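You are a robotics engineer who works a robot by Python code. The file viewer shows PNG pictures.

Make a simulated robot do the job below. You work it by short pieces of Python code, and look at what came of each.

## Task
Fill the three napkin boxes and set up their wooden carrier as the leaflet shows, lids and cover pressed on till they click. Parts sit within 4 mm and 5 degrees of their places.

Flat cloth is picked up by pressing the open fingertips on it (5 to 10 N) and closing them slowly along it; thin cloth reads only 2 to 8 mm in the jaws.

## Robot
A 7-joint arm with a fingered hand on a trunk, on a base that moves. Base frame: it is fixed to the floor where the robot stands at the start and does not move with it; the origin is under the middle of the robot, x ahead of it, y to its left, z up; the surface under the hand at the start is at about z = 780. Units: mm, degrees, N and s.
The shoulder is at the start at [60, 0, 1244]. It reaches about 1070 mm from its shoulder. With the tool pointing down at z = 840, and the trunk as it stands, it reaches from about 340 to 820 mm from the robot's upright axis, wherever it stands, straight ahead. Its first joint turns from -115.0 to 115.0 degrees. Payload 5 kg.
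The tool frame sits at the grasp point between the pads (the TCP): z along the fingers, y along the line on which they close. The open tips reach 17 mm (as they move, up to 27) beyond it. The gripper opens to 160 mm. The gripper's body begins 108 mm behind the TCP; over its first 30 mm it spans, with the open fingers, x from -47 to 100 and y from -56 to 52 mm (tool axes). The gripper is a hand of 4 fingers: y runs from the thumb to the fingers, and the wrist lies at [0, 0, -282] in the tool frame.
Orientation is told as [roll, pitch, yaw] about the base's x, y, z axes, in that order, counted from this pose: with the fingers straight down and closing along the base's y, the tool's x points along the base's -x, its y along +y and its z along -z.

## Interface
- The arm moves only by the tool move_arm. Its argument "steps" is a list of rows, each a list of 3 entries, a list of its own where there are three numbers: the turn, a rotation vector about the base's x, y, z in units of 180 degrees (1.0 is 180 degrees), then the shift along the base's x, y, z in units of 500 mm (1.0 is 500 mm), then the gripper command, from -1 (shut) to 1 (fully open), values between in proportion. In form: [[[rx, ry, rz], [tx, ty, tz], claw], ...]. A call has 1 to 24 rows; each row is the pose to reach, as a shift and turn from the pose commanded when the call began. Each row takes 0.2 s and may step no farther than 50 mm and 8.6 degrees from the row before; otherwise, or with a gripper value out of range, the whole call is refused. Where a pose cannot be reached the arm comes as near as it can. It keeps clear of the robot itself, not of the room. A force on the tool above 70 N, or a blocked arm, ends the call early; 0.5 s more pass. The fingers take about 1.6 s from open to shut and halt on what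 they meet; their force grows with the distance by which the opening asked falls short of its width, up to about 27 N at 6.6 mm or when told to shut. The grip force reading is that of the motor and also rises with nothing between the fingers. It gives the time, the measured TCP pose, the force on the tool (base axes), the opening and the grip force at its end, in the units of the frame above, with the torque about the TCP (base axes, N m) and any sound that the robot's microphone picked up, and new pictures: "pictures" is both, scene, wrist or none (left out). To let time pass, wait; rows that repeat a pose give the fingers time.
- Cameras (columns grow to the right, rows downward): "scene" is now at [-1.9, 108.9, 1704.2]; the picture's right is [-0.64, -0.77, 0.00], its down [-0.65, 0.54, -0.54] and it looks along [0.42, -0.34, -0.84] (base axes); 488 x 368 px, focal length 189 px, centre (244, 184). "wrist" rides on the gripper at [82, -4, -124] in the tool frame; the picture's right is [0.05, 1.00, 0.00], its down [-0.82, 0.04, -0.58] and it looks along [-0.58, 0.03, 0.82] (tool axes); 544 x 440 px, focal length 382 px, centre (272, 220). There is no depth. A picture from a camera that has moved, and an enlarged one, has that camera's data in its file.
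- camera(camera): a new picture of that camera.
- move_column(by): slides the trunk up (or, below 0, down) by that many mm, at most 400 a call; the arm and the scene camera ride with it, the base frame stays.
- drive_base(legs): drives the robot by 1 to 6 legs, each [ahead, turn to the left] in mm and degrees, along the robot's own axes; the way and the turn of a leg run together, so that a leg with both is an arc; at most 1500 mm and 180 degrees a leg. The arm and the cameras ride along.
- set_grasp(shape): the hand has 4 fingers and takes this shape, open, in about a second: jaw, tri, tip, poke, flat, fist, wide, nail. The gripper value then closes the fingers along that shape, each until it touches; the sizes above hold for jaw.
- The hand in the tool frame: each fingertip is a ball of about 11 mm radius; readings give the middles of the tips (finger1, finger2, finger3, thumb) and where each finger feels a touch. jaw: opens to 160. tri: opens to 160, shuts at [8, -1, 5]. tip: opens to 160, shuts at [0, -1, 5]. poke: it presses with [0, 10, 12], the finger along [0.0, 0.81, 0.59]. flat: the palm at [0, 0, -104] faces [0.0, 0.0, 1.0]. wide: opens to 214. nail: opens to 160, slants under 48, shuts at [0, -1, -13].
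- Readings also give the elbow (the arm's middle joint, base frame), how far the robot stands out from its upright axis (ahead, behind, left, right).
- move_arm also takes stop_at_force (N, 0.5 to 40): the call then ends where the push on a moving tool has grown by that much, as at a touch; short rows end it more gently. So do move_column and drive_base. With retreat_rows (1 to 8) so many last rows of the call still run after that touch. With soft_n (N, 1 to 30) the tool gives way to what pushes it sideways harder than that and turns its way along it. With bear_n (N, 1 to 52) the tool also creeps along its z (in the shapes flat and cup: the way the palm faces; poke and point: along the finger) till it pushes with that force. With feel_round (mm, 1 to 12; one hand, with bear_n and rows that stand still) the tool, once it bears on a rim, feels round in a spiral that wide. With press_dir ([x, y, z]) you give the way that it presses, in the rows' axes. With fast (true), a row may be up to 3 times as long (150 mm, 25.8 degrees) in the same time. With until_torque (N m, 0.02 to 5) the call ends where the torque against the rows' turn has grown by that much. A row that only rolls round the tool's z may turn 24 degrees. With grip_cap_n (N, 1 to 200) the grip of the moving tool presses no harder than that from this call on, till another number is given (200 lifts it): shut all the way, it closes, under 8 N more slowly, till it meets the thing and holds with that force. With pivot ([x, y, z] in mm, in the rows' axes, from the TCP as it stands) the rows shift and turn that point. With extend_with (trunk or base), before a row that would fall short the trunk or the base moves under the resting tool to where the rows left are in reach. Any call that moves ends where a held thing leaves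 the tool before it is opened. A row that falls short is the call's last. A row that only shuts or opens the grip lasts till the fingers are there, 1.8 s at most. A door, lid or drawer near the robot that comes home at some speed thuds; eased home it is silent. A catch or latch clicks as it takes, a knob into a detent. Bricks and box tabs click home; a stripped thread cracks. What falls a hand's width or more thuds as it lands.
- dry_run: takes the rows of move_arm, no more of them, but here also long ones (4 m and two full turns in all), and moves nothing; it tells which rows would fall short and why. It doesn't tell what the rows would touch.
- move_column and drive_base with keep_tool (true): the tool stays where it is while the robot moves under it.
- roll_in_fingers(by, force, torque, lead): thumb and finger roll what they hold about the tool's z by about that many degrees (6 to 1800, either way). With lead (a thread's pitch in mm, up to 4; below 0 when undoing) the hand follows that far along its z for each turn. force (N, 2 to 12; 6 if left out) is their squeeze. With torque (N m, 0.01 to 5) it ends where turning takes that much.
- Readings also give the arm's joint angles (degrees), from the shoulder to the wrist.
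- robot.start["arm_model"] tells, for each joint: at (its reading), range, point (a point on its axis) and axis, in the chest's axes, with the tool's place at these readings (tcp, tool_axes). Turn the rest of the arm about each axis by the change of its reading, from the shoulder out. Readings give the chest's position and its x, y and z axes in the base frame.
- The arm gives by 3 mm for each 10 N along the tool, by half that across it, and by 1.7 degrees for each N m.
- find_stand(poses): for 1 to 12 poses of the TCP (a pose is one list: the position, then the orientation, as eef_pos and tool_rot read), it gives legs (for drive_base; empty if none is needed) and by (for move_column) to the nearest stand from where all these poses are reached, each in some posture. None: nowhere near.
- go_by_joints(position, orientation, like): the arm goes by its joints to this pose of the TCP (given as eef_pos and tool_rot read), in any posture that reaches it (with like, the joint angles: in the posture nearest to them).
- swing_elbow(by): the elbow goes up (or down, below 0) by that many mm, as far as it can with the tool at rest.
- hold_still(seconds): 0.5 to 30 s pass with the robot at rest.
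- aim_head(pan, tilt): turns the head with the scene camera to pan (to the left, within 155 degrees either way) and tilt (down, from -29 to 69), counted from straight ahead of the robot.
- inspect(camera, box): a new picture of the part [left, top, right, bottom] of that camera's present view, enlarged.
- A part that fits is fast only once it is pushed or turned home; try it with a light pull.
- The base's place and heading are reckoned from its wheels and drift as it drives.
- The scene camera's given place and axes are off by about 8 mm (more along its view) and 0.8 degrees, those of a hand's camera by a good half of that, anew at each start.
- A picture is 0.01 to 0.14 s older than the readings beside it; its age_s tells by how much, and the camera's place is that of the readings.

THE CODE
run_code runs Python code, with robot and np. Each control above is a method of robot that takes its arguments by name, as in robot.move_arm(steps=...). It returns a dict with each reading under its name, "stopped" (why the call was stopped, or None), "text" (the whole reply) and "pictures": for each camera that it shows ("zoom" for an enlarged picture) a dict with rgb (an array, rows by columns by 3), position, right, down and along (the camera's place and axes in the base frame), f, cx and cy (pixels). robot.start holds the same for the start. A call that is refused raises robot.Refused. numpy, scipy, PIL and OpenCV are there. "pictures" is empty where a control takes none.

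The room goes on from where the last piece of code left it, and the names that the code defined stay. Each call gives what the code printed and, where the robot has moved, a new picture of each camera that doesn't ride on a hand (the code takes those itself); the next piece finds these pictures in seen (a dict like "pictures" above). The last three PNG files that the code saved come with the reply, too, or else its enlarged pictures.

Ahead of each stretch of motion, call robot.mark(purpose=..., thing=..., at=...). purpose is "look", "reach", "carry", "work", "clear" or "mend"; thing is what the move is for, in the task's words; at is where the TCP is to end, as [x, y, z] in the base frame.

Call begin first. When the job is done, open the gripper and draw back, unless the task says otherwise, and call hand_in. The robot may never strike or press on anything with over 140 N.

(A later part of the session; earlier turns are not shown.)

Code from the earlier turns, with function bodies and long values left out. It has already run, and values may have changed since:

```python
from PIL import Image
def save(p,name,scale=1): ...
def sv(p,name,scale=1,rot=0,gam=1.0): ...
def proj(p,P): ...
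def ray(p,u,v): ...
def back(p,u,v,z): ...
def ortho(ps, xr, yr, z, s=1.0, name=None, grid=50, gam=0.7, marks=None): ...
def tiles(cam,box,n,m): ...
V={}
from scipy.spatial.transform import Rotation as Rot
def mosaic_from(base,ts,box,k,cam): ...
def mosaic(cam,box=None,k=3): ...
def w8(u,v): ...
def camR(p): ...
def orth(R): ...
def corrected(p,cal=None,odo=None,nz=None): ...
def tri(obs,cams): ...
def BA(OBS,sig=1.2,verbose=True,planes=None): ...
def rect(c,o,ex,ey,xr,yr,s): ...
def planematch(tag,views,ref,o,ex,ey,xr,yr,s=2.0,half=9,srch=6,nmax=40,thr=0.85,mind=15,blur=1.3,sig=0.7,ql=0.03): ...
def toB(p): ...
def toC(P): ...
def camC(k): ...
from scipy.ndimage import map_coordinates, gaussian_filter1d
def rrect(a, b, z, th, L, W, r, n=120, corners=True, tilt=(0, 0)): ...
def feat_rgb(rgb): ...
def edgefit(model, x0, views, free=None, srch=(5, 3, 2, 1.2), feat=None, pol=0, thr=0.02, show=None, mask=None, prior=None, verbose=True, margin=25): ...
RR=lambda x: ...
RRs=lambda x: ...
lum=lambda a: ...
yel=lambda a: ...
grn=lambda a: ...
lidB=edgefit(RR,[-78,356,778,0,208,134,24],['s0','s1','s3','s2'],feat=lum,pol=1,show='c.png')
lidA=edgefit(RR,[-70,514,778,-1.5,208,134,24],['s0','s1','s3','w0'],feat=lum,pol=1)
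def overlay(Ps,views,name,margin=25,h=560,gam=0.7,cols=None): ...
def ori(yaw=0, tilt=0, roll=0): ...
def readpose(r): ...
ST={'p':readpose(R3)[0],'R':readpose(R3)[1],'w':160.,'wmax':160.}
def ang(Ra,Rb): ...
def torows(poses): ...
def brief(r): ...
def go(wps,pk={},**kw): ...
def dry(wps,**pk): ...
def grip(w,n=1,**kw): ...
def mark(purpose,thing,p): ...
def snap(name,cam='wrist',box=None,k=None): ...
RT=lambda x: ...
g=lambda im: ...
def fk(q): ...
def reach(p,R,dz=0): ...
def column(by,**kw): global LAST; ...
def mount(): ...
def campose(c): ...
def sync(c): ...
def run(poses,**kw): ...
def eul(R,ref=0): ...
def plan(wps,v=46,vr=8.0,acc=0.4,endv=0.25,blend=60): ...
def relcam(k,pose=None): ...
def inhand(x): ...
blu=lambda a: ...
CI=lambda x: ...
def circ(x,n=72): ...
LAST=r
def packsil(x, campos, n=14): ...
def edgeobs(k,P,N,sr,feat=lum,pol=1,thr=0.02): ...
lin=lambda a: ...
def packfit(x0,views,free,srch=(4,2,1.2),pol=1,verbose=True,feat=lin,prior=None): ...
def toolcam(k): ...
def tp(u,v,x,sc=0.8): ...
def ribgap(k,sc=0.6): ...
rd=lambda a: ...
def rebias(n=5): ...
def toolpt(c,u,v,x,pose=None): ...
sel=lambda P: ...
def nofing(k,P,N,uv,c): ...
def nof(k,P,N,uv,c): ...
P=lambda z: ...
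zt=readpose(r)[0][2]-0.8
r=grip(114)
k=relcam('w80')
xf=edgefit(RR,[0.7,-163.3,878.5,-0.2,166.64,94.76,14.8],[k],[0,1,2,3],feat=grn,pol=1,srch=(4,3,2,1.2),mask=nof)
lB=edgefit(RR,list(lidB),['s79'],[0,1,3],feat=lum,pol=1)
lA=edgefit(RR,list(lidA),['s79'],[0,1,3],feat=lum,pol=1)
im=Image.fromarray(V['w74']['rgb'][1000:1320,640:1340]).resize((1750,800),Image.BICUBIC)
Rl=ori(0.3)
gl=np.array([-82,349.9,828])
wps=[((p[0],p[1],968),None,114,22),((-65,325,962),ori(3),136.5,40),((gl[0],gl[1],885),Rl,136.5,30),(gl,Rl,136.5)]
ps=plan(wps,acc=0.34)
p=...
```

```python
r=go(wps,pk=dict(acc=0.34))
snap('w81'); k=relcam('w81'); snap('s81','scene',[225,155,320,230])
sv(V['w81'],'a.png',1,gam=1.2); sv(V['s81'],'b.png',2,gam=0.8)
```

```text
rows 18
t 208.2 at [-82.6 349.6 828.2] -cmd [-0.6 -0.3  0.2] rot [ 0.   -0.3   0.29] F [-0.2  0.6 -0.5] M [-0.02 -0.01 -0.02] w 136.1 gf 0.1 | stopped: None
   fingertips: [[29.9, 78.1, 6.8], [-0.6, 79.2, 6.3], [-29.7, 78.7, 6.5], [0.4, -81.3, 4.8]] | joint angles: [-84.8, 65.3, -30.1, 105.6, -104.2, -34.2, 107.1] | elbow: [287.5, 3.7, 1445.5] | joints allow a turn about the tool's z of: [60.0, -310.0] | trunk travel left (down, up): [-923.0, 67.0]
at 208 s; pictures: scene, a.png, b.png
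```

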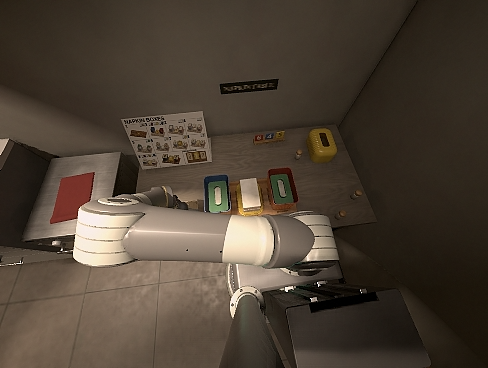

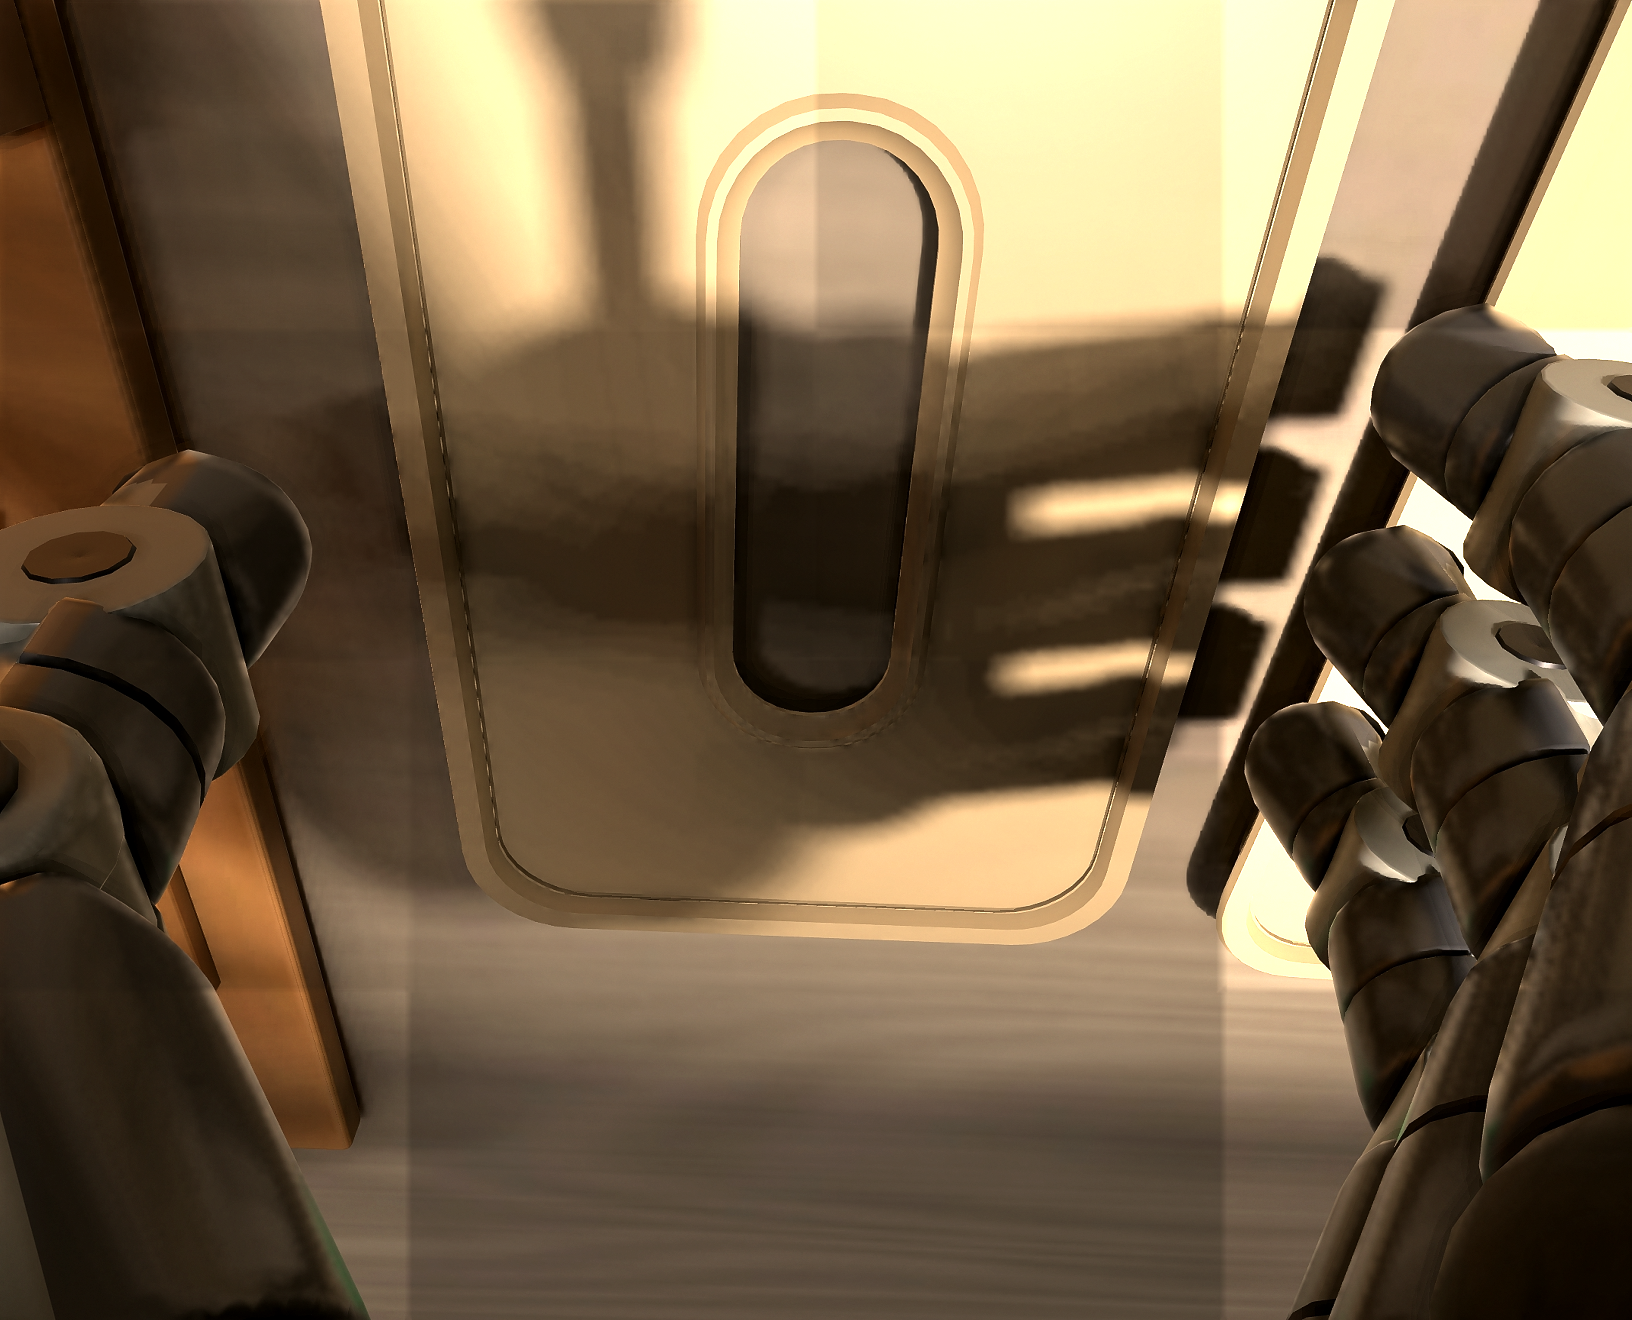

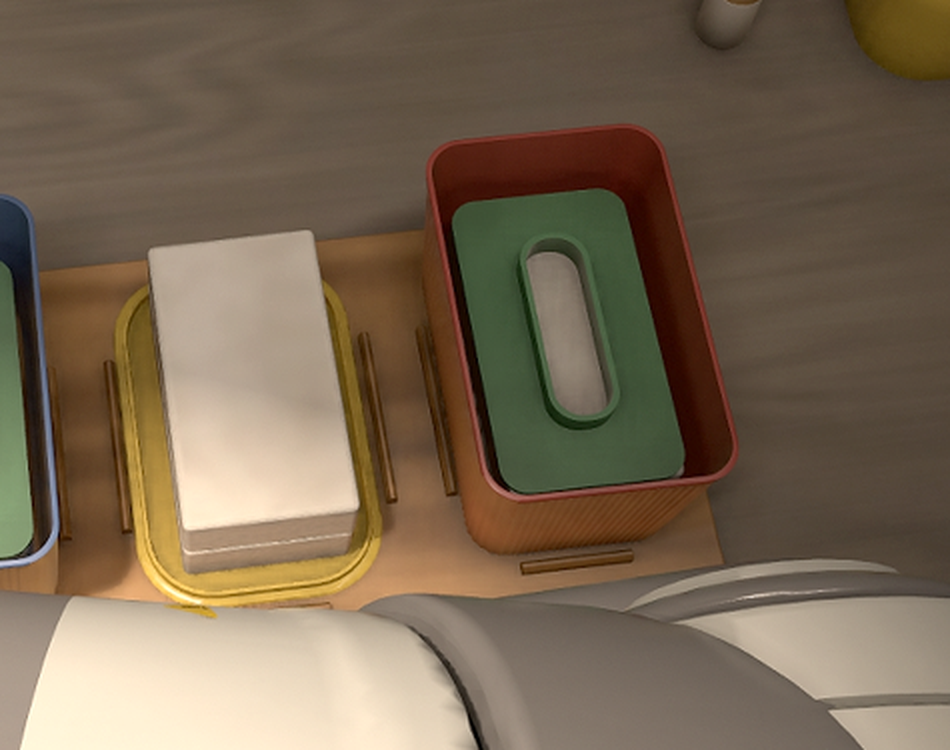

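```python
xl=edgefit(RR,[-81.2,350.8,797,0.7,205.1,130.8,20.5],[k],[0,1,2,3],feat=None,srch=(2.5,1.5,1.0),thr=0.01)
print(inhand(xl))
c=camC(k)
mk=[[ST['p']+ST['R']@np.array(t)] for t in LAST['fingertips']]
def ring(t,r_):
    q=ST['p']+ST['R']@np.array(t); return [q+[r_*np.cos(a),r_*np.sin(a),0] for a in np.linspace(0,2*np.pi,30)]
mk+=[ring(t,r_) for t,r_ in zip(LAST['fingertips'],(10.3,10.3,10.3,12.3))]
ortho(c,(-160,40),(240,460),xl[2],6,'a.png',grid=10,gam=1.0,marks=mk);
```

```text
[-81.85 350.5  797.71   0.3  205.1  130.8   20.5 ] {'w81c': (84, 0.24)}
(array([-0.15,  0.6 , 30.29]), array([[-1.,  0.,  0.],
       [ 0.,  1.,  0.],
       [ 0.,  0., -1.]]))
at 208 s; pictures: a.png
```

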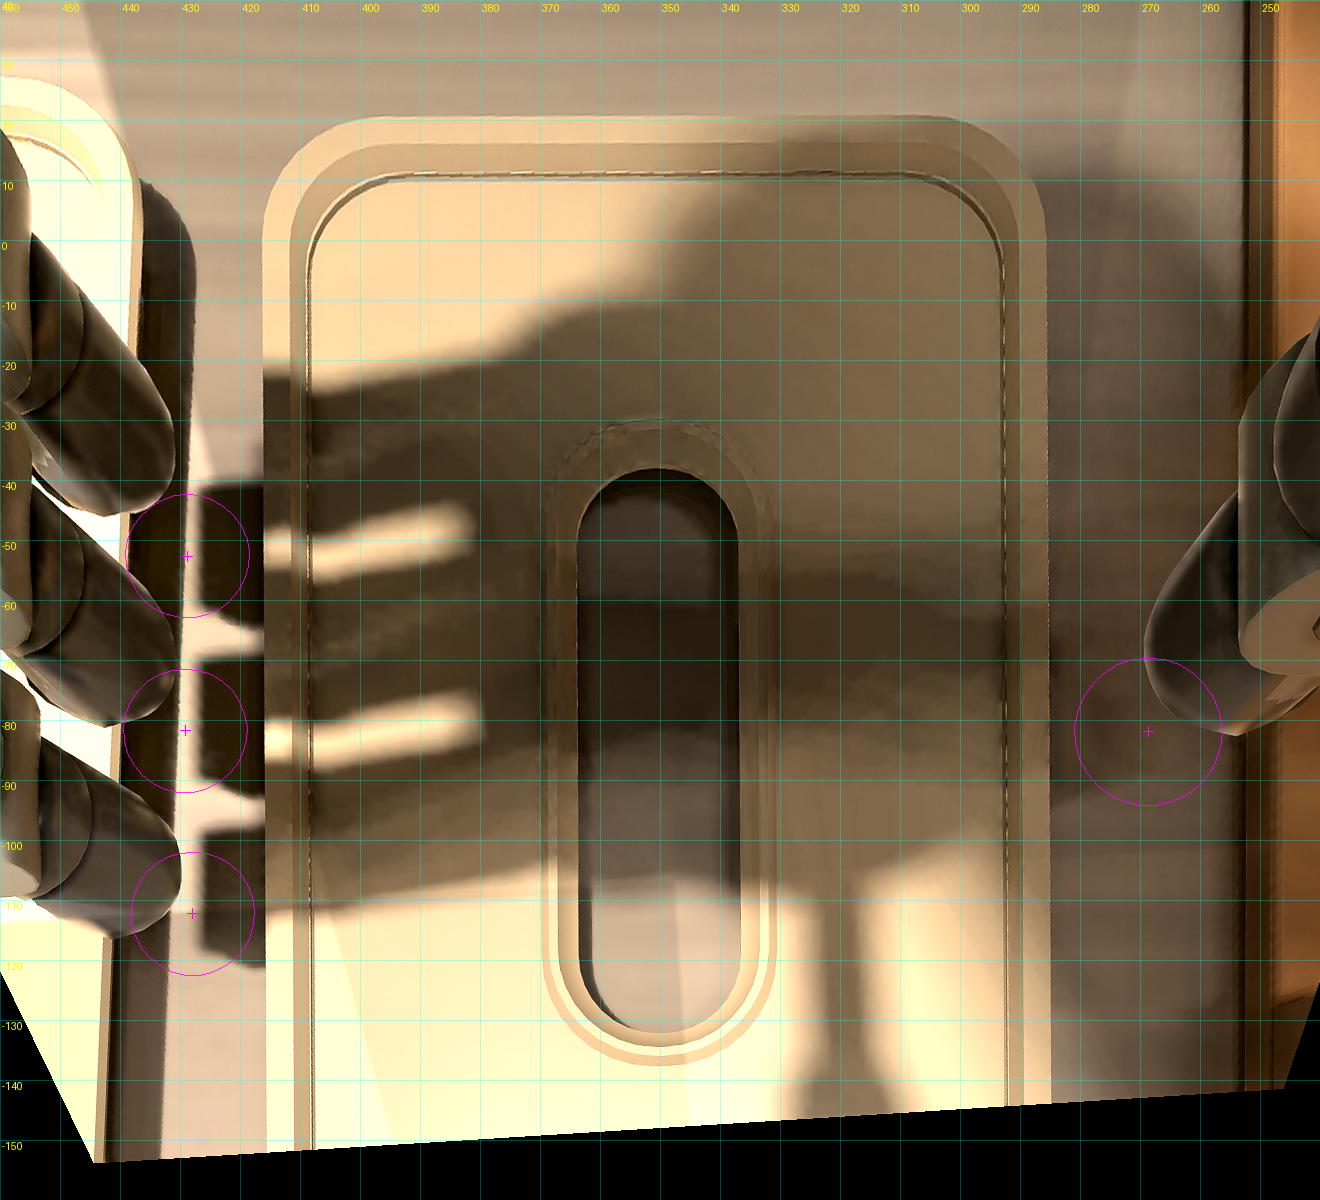

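```python
P=lambda z:(np.array([-82.1,349.3,z]),ori(0.1),136.5)
r=run([P(820),P(812),P(806),P(802),P(799.5)],stop_at_force=2)
snap('w82'); k=relcam('w82')
xl=edgefit(RR,[-81.85,350.5,797.7,0.3,205.1,130.8,20.5],[k],[0,1,2,3],feat=None,srch=(2.5,1.5,1.0),thr=0.01)
print(inhand(xl)); overlay([RR(xl)[0]],[k],'a.png',h=900,margin=400,gam=1.1)
```

```text
t 209.8 at [-82.1 349.3 799.5] -cmd [ 0. -0.  0.] rot [-0.1  -0.2  -0.11] F [-0.5  1.1  0.1] M [ 0.01 -0.01 -0.04] w 136.1 gf 0.2 | stopped: None
   fingertips: [[29.9, 78.1, 6.8], [-0.6, 79.2, 6.3], [-29.7, 78.7, 6.5], [0.4, -81.3, 4.8]] | joint angles: [-83.4, 68.6, -28.2, 103.4, -102.4, -32.3, 105.3] | elbow: [297.2, 9.1, 1422.1] | joints allow a turn about the tool's z of: [60.0, -310.0] | trunk travel left (down, up): [-923.0, 67.0]
[-81.57 350.3  797.74   0.46 205.1  130.8   20.5 ] {'w82c': (85, 0.05)}
(array([-0.54,  1.  ,  1.76]), array([[-1.  ,  0.01,  0.  ],
       [ 0.01,  1.  ,  0.  ],
       [ 0.  ,  0.  , -1.  ]]))
at 210 s; pictures: scene, a.png
```

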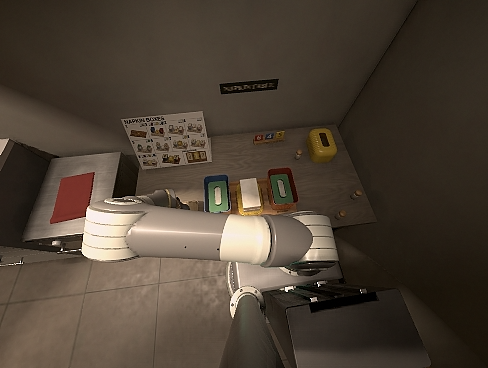

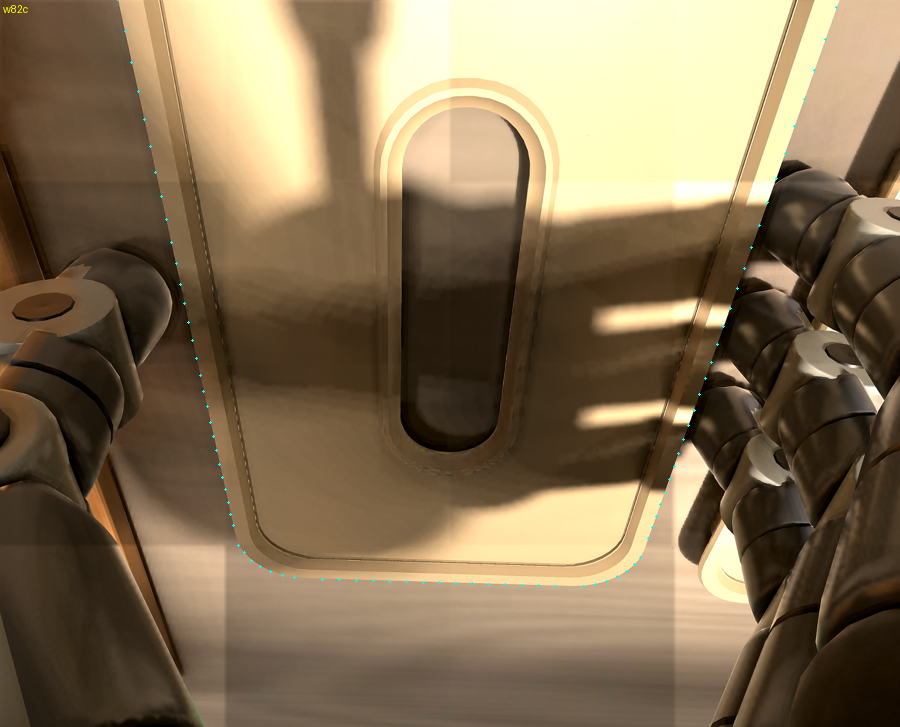

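```python
r=grip(118,grip_cap_n=10)
mark('carry','lid onto the blue box',(-1.9,165.4,925))
p=ST['p'].copy()
r=run([(p+[0,0,5],ST['R'],118),(p+[0,0,22],ST['R'],118)])
snap('w83'); k=relcam('w83')
xl=edgefit(RT,[-81.6,349.3,819.7,0.3,205.1,130.8,20.5,0,0],[k],[0,1,2,3,7,8],feat=None,srch=(3,2,1.0),thr=0.01)
print(inhand(xl)); overlay([RT(xl)[0]],[k],'a.png',h=900,margin=400,gam=1.1)
```

```text
t 210.7 at [-82.2 349.1 799.7] -cmd [-0.1 -0.2  0.2] rot [-0.1  -0.1  -0.11] F [-0.8 -1.   0.1] M [-0.03 -0.03  0.  ] w 128.4 gf 10.4 | stopped: None
   mean force: [-0.23, -0.07, 0.38] | fingertips: [[29.6, 71.4, 6.7], [0.0, 72.7, 7.3], [-30.9, 74.9, 6.9], [-0.2, -78.3, 4.1]] | touch: [[29.6, 63.3, 5.1], [0.4, 64.0, 4.8], [-31.1, 65.2, 4.7], [-0.4, -67.6, 3.5]] | joint angles: [-83.4, 68.6, -28.2, 103.4, -102.5, -32.4, 105.4] | elbow: [297.2, 9.1, 1422.1] | joints allow a turn about the tool's z of: [60.0, -310.0] | trunk travel left (down, up): [-923.0, 67.0]
t 211.6 at [-83.  348.9 822.5] -cmd [-0.9 -0.4  1. ] rot [ 0.   -0.1  -0.11] F [ 0.5  0.8 -0.4] M [ 0.01 -0.02  0.  ] w 126.9 gf 10.5 | stopped: None
   fingertips: [[29.6, 71.4, 6.7], [0.0, 72.7, 7.3], [-29.7, 73.3, 7.1], [-0.1, -76.8, 4.4]] | touch: [[30.2, 63.3, 4.4], [0.0, 63.3, 5.0], [-30.8, 65.8, 6.0], [-0.1, -67.1, 4.4]] | joint angles: [-84.4, 65.9, -29.6, 105.4, -103.5, -33.5, 106.6] | elbow: [289.1, 2.6, 1437.7] | joints allow a turn about the tool's z of: [60.0, -310.0] | trunk travel left (down, up): [-923.0, 67.0]
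[-81.22 347.38 819.67   1.04 205.1  130.8   20.5    0.86   0.28] {'w83c': (82, 0.05)}
(array([-0.88, -1.92,  1.83]), array([[-1.  ,  0.02, -0.01],
       [ 0.02,  1.  , -0.01],
       [ 0.  , -0.02, -1.  ]]))
at 212 s; pictures: scene, a.png
```

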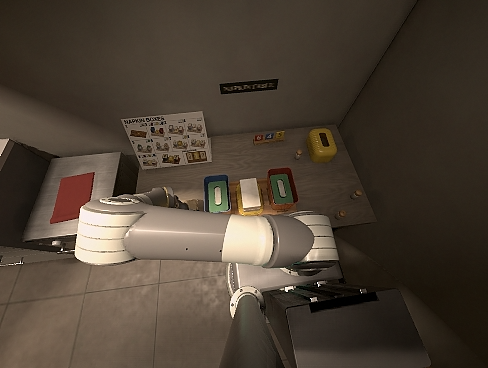

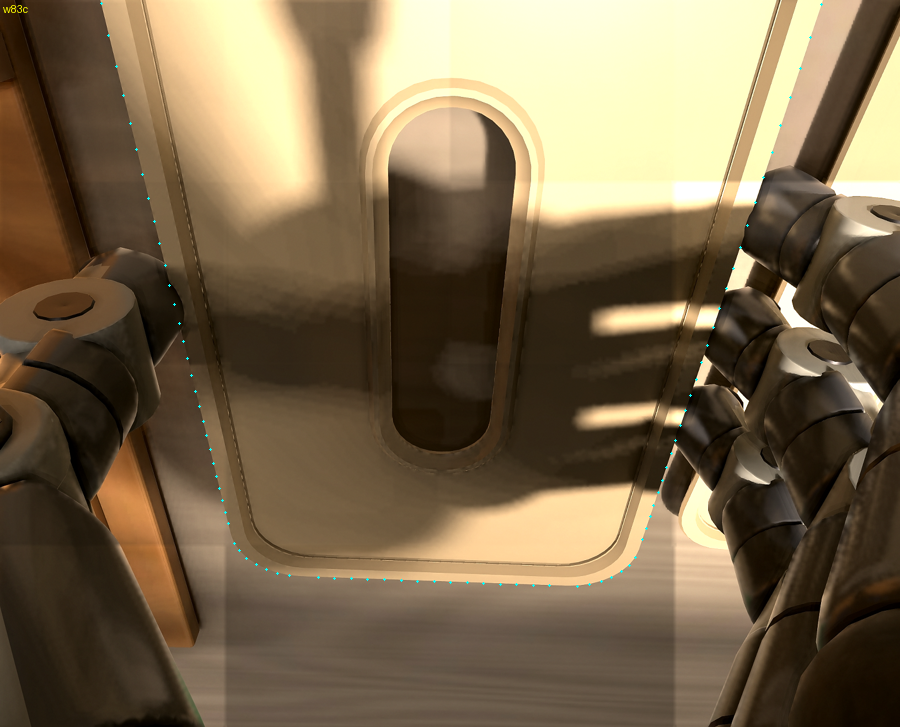

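```python
Rt=ori(-1.6)
wps=[((-78,340,968),None,None,40),((-2.6,167.8,968),Rt,None,14),((-2.6,167.8,946),None,None)]
ps=plan(wps,v=42,acc=0.34)
for p,R,w in ps: print(p.round(0),eul(R).round(0),round(w))
r=go(wps,pk=dict(v=42,acc=0.34))
snap('w84'); k=relcam('w84'); snap('s84','scene',[190,160,260,230])
sv(V['w84'],'a.png',1,gam=1.1); sv(V['s84'],'b.png',2.5,gam=0.9)
```

```text
[-82. 348. 835.] [ 0. -0.  0.] 118
[-81. 347. 861.] [ 0. -0.  0.] 118
[-80. 344. 899.] [ 0. -0.  0.] 118
[-79. 341. 937.] [ 0. -0.  0.] 118
[-69. 320. 965.] [-0. -0.  0.] 118
[-54. 285. 968.] [-0. -0.  0.] 118
[-39. 250. 968.] [-1. -0.  0.] 118
[-23. 215. 968.] [-1. -0.  0.] 118
[ -9. 182. 968.] [-1. -0.  0.] 118
[ -3. 168. 956.] [-2. -0.  0.] 118
[ -3. 168. 946.] [-2. -0.  0.] 118
rows 11
t 214.1 at [ -2.6 166.8 945.7] -cmd [-0.  -1.  -0.3] rot [-0.1   0.    0.09] F [-0.1  0.4 -0.7] M [ 0.01 -0.01 -0.02] w 126.9 gf 10.2 | stopped: None
   fingertips: [[29.6, 71.4, 6.7], [0.0, 72.7, 7.3], [-29.7, 73.3, 7.1], [-0.1, -76.8, 4.4]] | touch: [[29.3, 63.3, 4.9], [-0.6, 63.7, 4.8], [-30.9, 64.9, 4.6], [0.0, -67.1, 3.6]] | joint angles: [-71.3, 45.7, -38.9, 127.7, -106.5, -34.5, 82.6] | elbow: [336.0, -96.2, 1559.5] | joints allow a turn about the tool's z of: [90.0, -290.0] | trunk travel left (down, up): [-923.0, 67.0]
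at 214 s; pictures: scene, a.png, b.png
```

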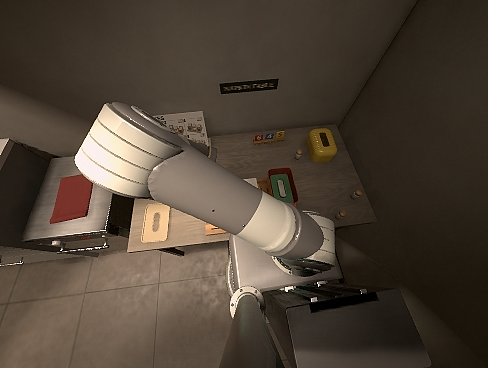

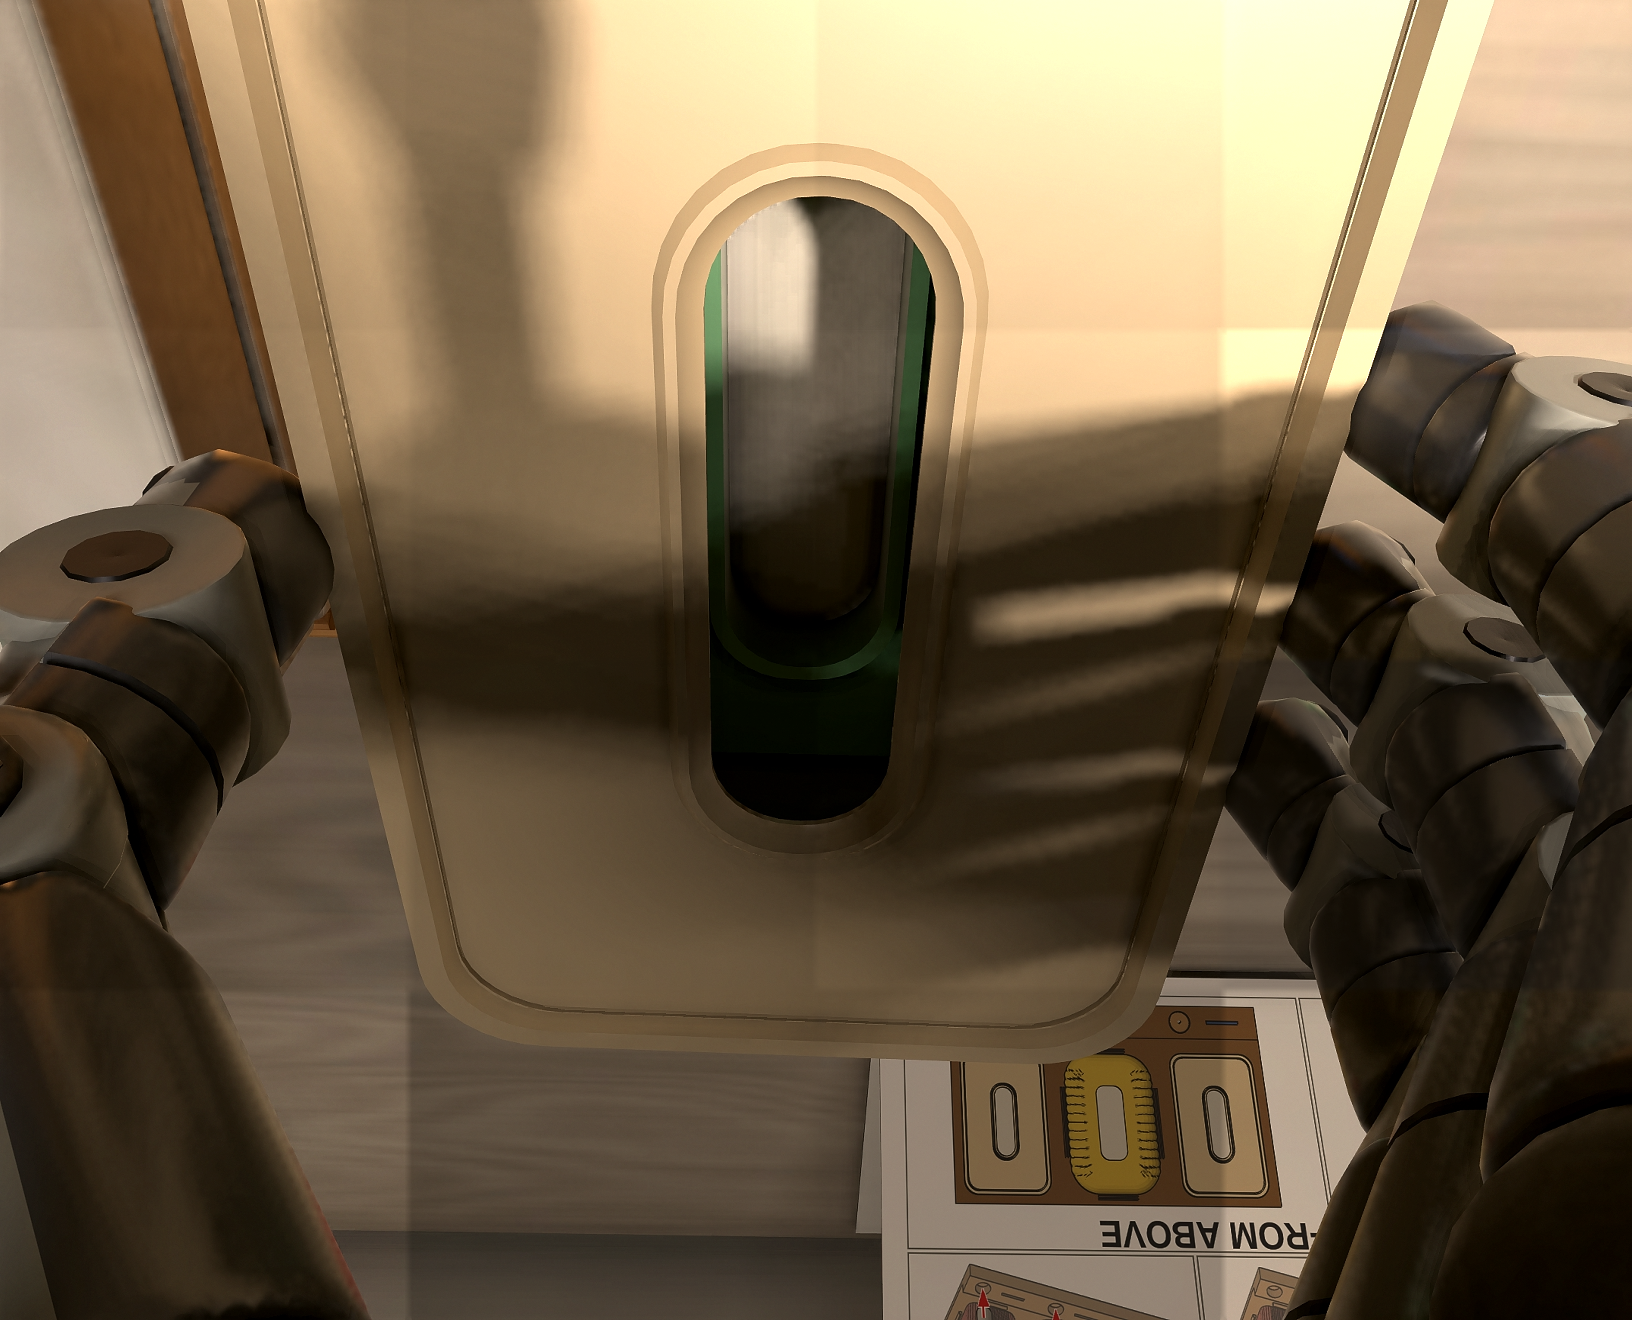

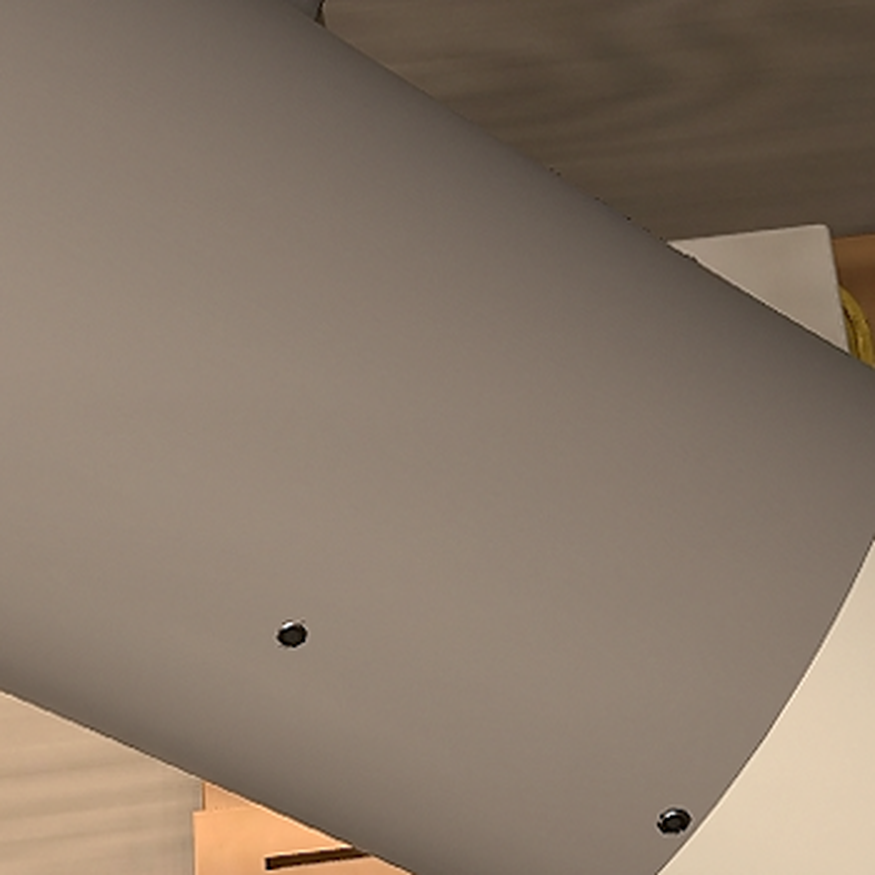

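```python
def lidm(x):
    # a,b,z,th,tilt_a,tilt_b, L,W,r, dz,Lb,Wb
    R=(Rot.from_euler('z',x[3],degrees=True)*Rot.from_euler('xy',x[4:6],degrees=True)).as_matrix()
    P1,N1=rrect(0,0,0,0,x[6],x[7],x[8]); P2,N2=rrect(0,0,x[9],0,x[10],x[11],x[11]/2-0.01)
    P=np.r_[P1,P2]; N=np.r_[N1,N2]
    return P@R.T+x[:3],N@R.T
x0=[-81.57,350.3,797.74,0.46,0,0,205.1,130.8,20.5,-4,110,40]
ortho(camC('w82c'),(-145,-15),(320,380),793.7,8,'a.png',grid=10,gam=1.2);
ortho(camC(k),(-60,100),(135,200),893.4,8,'b.png',grid=10,gam=0.5);
```

```text
at 214 s; pictures: a.png, b.png
```

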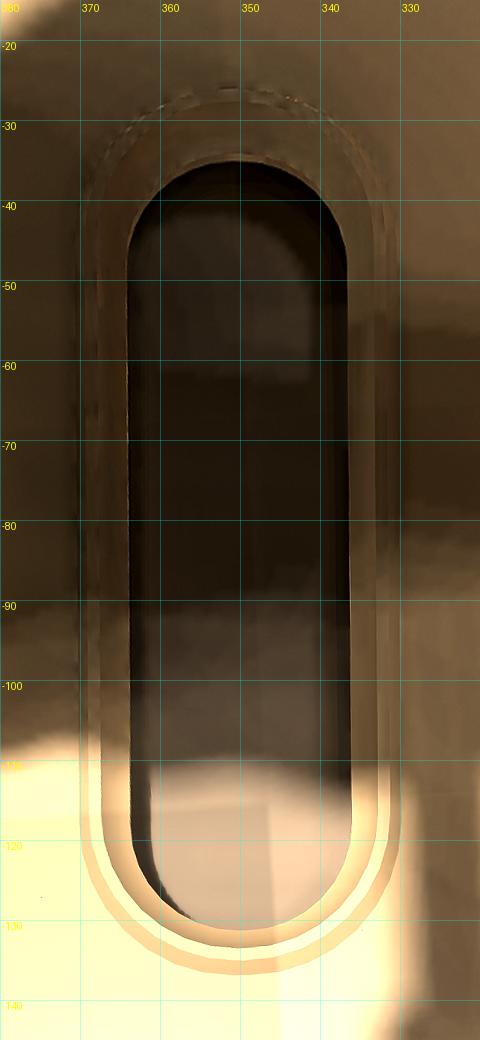

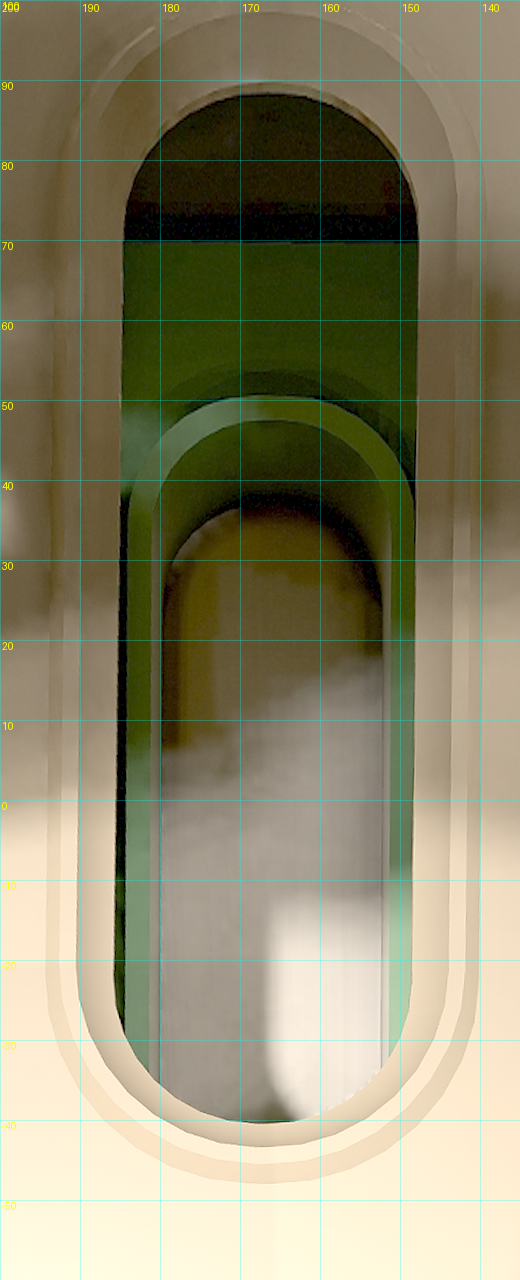

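```python
x0=[-81.57,350.3,797.74,0.46,0,0,205.1,130.8,20.5,-4,110.6,40]
xa=edgefit(lidm,x0,['w82c'],[0,1,2,3,10,11],feat=None,srch=(0.6,0.5),thr=0.008)
xa2=edgefit(lidm,xa,['w82c'],[0,1,2,3,4,5],feat=None,srch=(0.6,0.5),thr=0.008)
LM=xa[6:].copy()
o=np.array([-0.88,-1.92,1.83]); pc=ST['p']+ST['R']@o
xb=edgefit(lidm,np.r_[pc,-0.66,0.8,0.2,LM],[k],[0,1,2,3,4,5],feat=None,srch=(1.2,0.8,0.5),thr=0.008)
overlay([lidm(xb)[0]],[k],'a.png',h=1200,margin=50,gam=1.0)
```

```text
[-81.52 350.29 797.73   0.46   0.     0.   205.1  130.8   20.5   -4.   110.74  40.21] {'w82c': (189, 0.13)}
[-81.52 350.27 797.75   0.46   0.06   0.02 205.1  130.8   20.5   -4.   110.74  40.21] {'w82c': (190, 0.06)}
[ -1.81 165.92 944.3   -0.66   0.93   0.31 205.1  130.8   20.5   -4.   110.74  40.21] {'w84c': (196, 0.25)}
at 214 s; pictures: a.png
```

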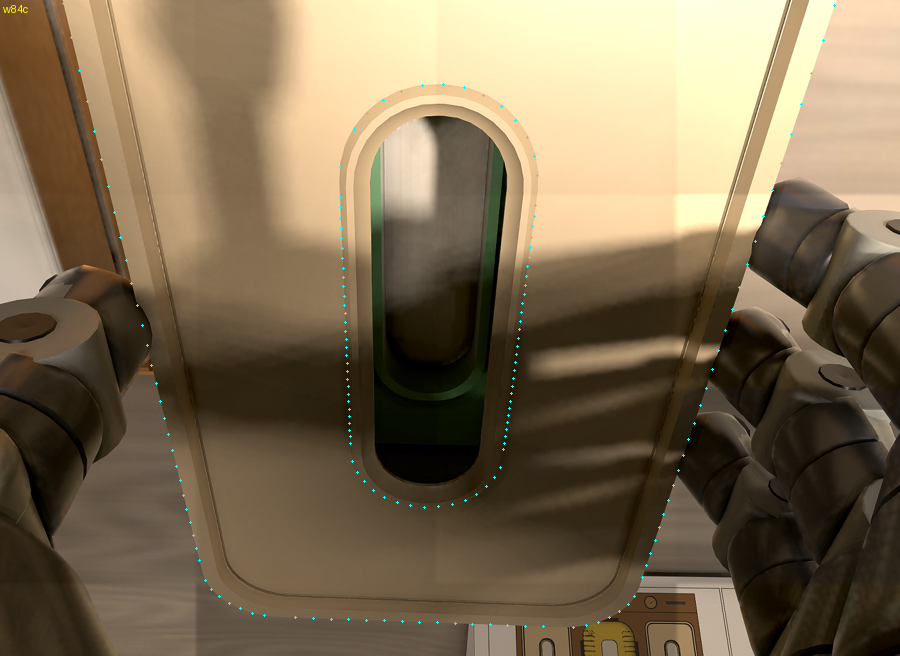

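```python
Rt=ori(-1.55,0.3,-0.85)
P=lambda z:(np.array([-2.7,168.0,z]),Rt,118)
r=run([P(941),P(938),P(935),P(932),P(929),P(926),P(924),P(922)],stop_at_force=4)
print(r['text'])
snap('w85'); k=relcam('w85')
pc=ST['p']+ST['R']@o
xb=edgefit(lidm,np.r_[pc,-0.62,0.1,0.0,LM],[k],[0,1,2,3,4,5],feat=None,srch=(1.5,0.8,0.5),thr=0.008)
overlay([lidm(xb)[0]],[k],'a.png',h=1200,margin=50,gam=1.0)
```

```text
t 216.1 at [ -3.  167.8 923.3] -cmd [-0.3 -0.2  1.3] rot [-0.06 -0.2  -0.16] F [ 0.6 -1.   3.1] M [0.02 0.02 0.  ] w 126.9 gf 9.9 | stopped: None
   fingertips: [[29.6, 71.4, 6.7], [0.0, 72.7, 7.3], [-29.7, 73.3, 7.1], [-0.1, -76.8, 4.4]] | touch: [[30.6, 62.8, 4.4], [0.3, 63.9, 4.8], [-31.0, 65.0, 5.1], [0.0, -67.1, 4.1]] | joint angles: [-70.1, 48.9, -36.3, 126.3, -104.1, -32.3, 80.6] | elbow: [350.1, -85.1, 1544.7] | joints allow a turn about the tool's z of: [90.0, -290.0] | trunk travel left (down, up): [-923.0, 67.0] | heard: snap
t: 216.1
eef_pos: [536.6, -168.2, 923.3]
tool_rot: [-0.9, -0.5, -14.0]
ft_force: [0.4, -1.1, 3.1]
moment: [0.02, 0.02, 0.0]
grip_width: 126.9
gripper_force: 9.9
shape: jaw
fingertips: [[29.6, 71.4, 6.7], [0.0, 72.7, 7.3], [-29.7, 73.3, 7.1], [-0.1, -76.8, 4.4]]
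touch: [[30.6, 62.8, 4.4], [0.3, 63.9, 4.8], [-31.0, 65.0, 5.1], [0.0, -67.1, 4.1]]
joint angles: [-70.1, 48.9, -36.3, 126.3, -104.1, -32.3, 80.6]
elbow: [350.1, -85.1, 1544.7]
joints allow a turn about the tool's z of: [90.0, -290.0]
trunk travel left (down, up): [-923.0, 67.0]
robot x, y, heading: [109.4, -333.8, -10.3]
stands out: [450.0, 302.0, 367.0, 345.0]
chest position: [110.7, -330.9, 1312.3]
chest axes: [[0.9832, -0.1824, 0.0001], [0.1824, 0.9832, -0.0001], [0.0, 0.0001, 1.0]]
head pan, tilt: [-8.0, 63.9]
heard: snap
[ -1.85 166.07 920.86  -0.61   0.07  -0.06 205.1  130.8   20.5   -4.   110.74  40.21] {'w85c': (192, 0.2)}
at 216 s; pictures: scene, a.png
```

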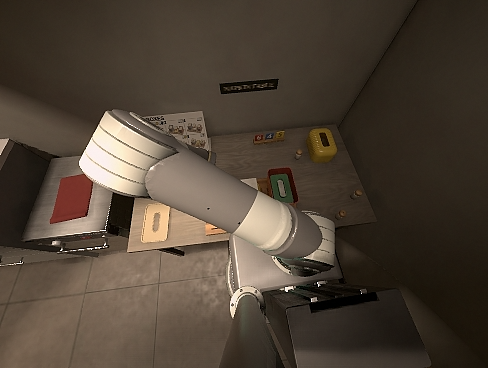

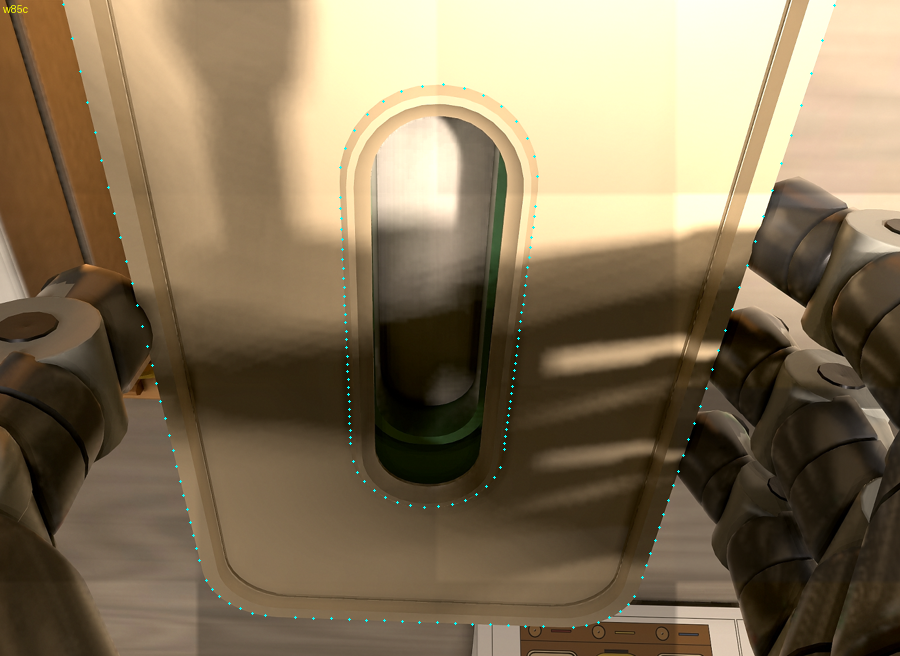

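```python
mark('work','lid of the blue box (press home, light pull)',(-2.7,168,923))
r=run([P(920.3),P(920.3)])
r=run([P(923),P(924.8),P(924.8),P(924.8)])
snap('w86'); k=relcam('w86')
pc=ST['p']+ST['R']@o
xb=edgefit(lidm,np.r_[pc,-0.62,0.1,0.0,LM],[k],[0,1,2,3,4,5],feat=None,srch=(1.5,0.8,0.5),thr=0.008)
sv(V['w86'],'a.png',0.5)
```

```text
t 216.5 at [ -2.5 167.7 921.5] -cmd [ 0.2 -0.3  1.2] rot [-0.06 -0.2  -0.16] F [ 1.6 -1.3  3.2] M [-0.05 -0.01  0.03] w 126.8 gf 10.5 | stopped: None
   fingertips: [[29.6, 71.4, 6.7], [0.0, 72.7, 7.3], [-29.7, 73.3, 7.1], [-0.1, -76.8, 4.4]] | touch: [[30.1, 63.9, 3.8], [-0.5, 63.9, 4.1], [-31.8, 64.7, 4.0], [0.7, -67.7, 4.1]] | joint angles: [-70.0, 49.0, -36.2, 126.3, -103.9, -32.1, 80.4] | elbow: [349.5, -87.9, 1544.5] | joints allow a turn about the tool's z of: [90.0, -290.0] | trunk travel left (down, up): [-923.0, 67.0]
t 217.4 at [ -2.9 169.6 922.5] -cmd [-0.2  1.6 -2.3] rot [-0.15 -0.1  -0.06] F [ 0.3  0.6 -3. ] M [ 0.01 -0.01  0.03] w 126.5 gf 10.2 | stopped: None
   mean force: [-0.15, -0.01, -3.42] | fingertips: [[29.6, 71.4, 6.7], [0.0, 72.7, 7.3], [-29.7, 73.3, 7.1], [-0.1, -76.8, 4.4]] | touch: [[30.7, 62.4, 4.5], [-0.3, 63.7, 5.5], [-30.7, 65.2, 4.4], [-0.1, -66.7, 5.1]] | joint angles: [-70.2, 48.7, -36.5, 126.5, -104.3, -32.4, 80.8] | elbow: [350.2, -86.4, 1545.0] | joints allow a turn about the tool's z of: [90.0, -290.0] | trunk travel left (down, up): [-923.0, 67.0]
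[ -1.81 165.95 922.88  -0.63   0.35   0.27 205.1  130.8   20.5   -4.   110.74  40.21] {'w86c': (194, 0.11)}
at 217 s; pictures: scene, a.png
```

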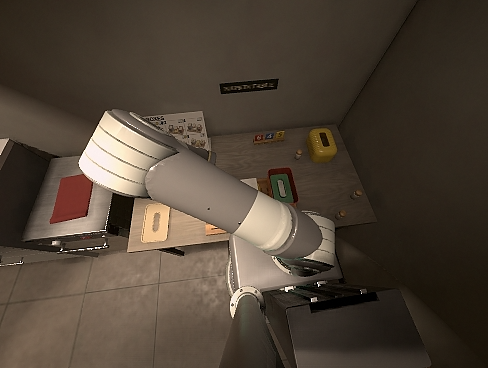

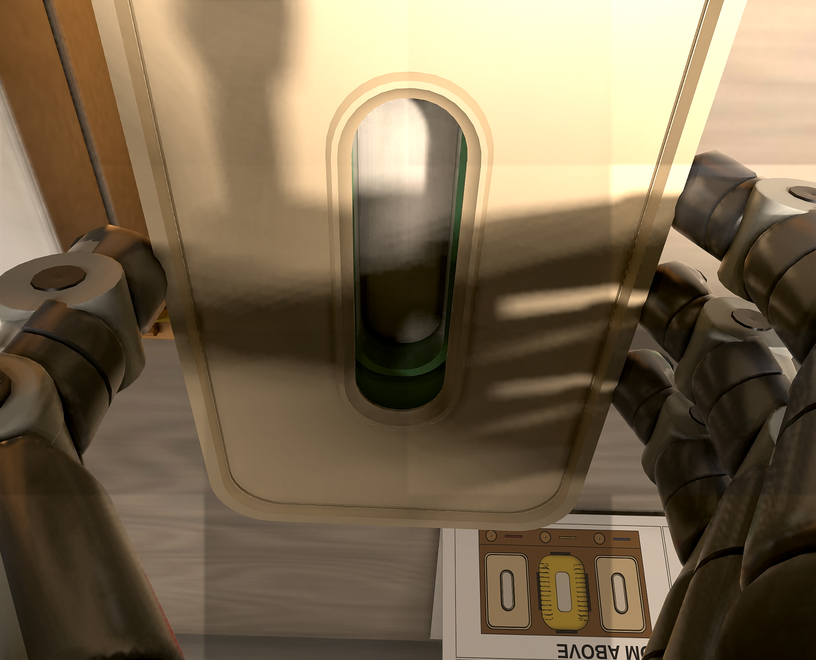

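```python
ims=[]
for kk in ('w84c','w85c','w86c'):
    raw=ortho(camC(kk),(30,65),(148,185),892.5,14)
    g=raw.astype(float)[:,int((185-169)*14):int((185-163.5)*14),1].mean(1); g=gaussian_filter1d(np.log(g+3),2,order=1)
    aa=65-(np.arange(len(g))+.5)/14; m=(aa>43)&(aa<56)
    print(kk,'outer',aa[m][g[m].argmax()].round(2),'inner',aa[m][g[m].argmin()].round(2))
    ims.append(((raw/255.)**0.45*255).astype(np.uint8))
Image.fromarray(np.concatenate(ims,1)).save('a.png')
ims=[]
for kk in ('w84c','w85c','w86c'):
    raw=ortho(camC(kk),(255,300),(195,260),781,8)
    ims.append(((raw/255.)**0.7*255).astype(np.uint8))
Image.fromarray(np.concatenate(ims,1)).save('b.png')
# flange thickness of the lid still on the table
c=camC('w81c')
raw=ortho(c,(-150,-120),(430,450),797.7,30,'c.png',grid=2,gam=1.3)
```

```text
w84c outer 51.25 inner 48.04
w85c outer 51.04 inner 47.96
w86c outer 52.54 inner 49.32
at 217 s; pictures: a.png, b.png, c.png
```

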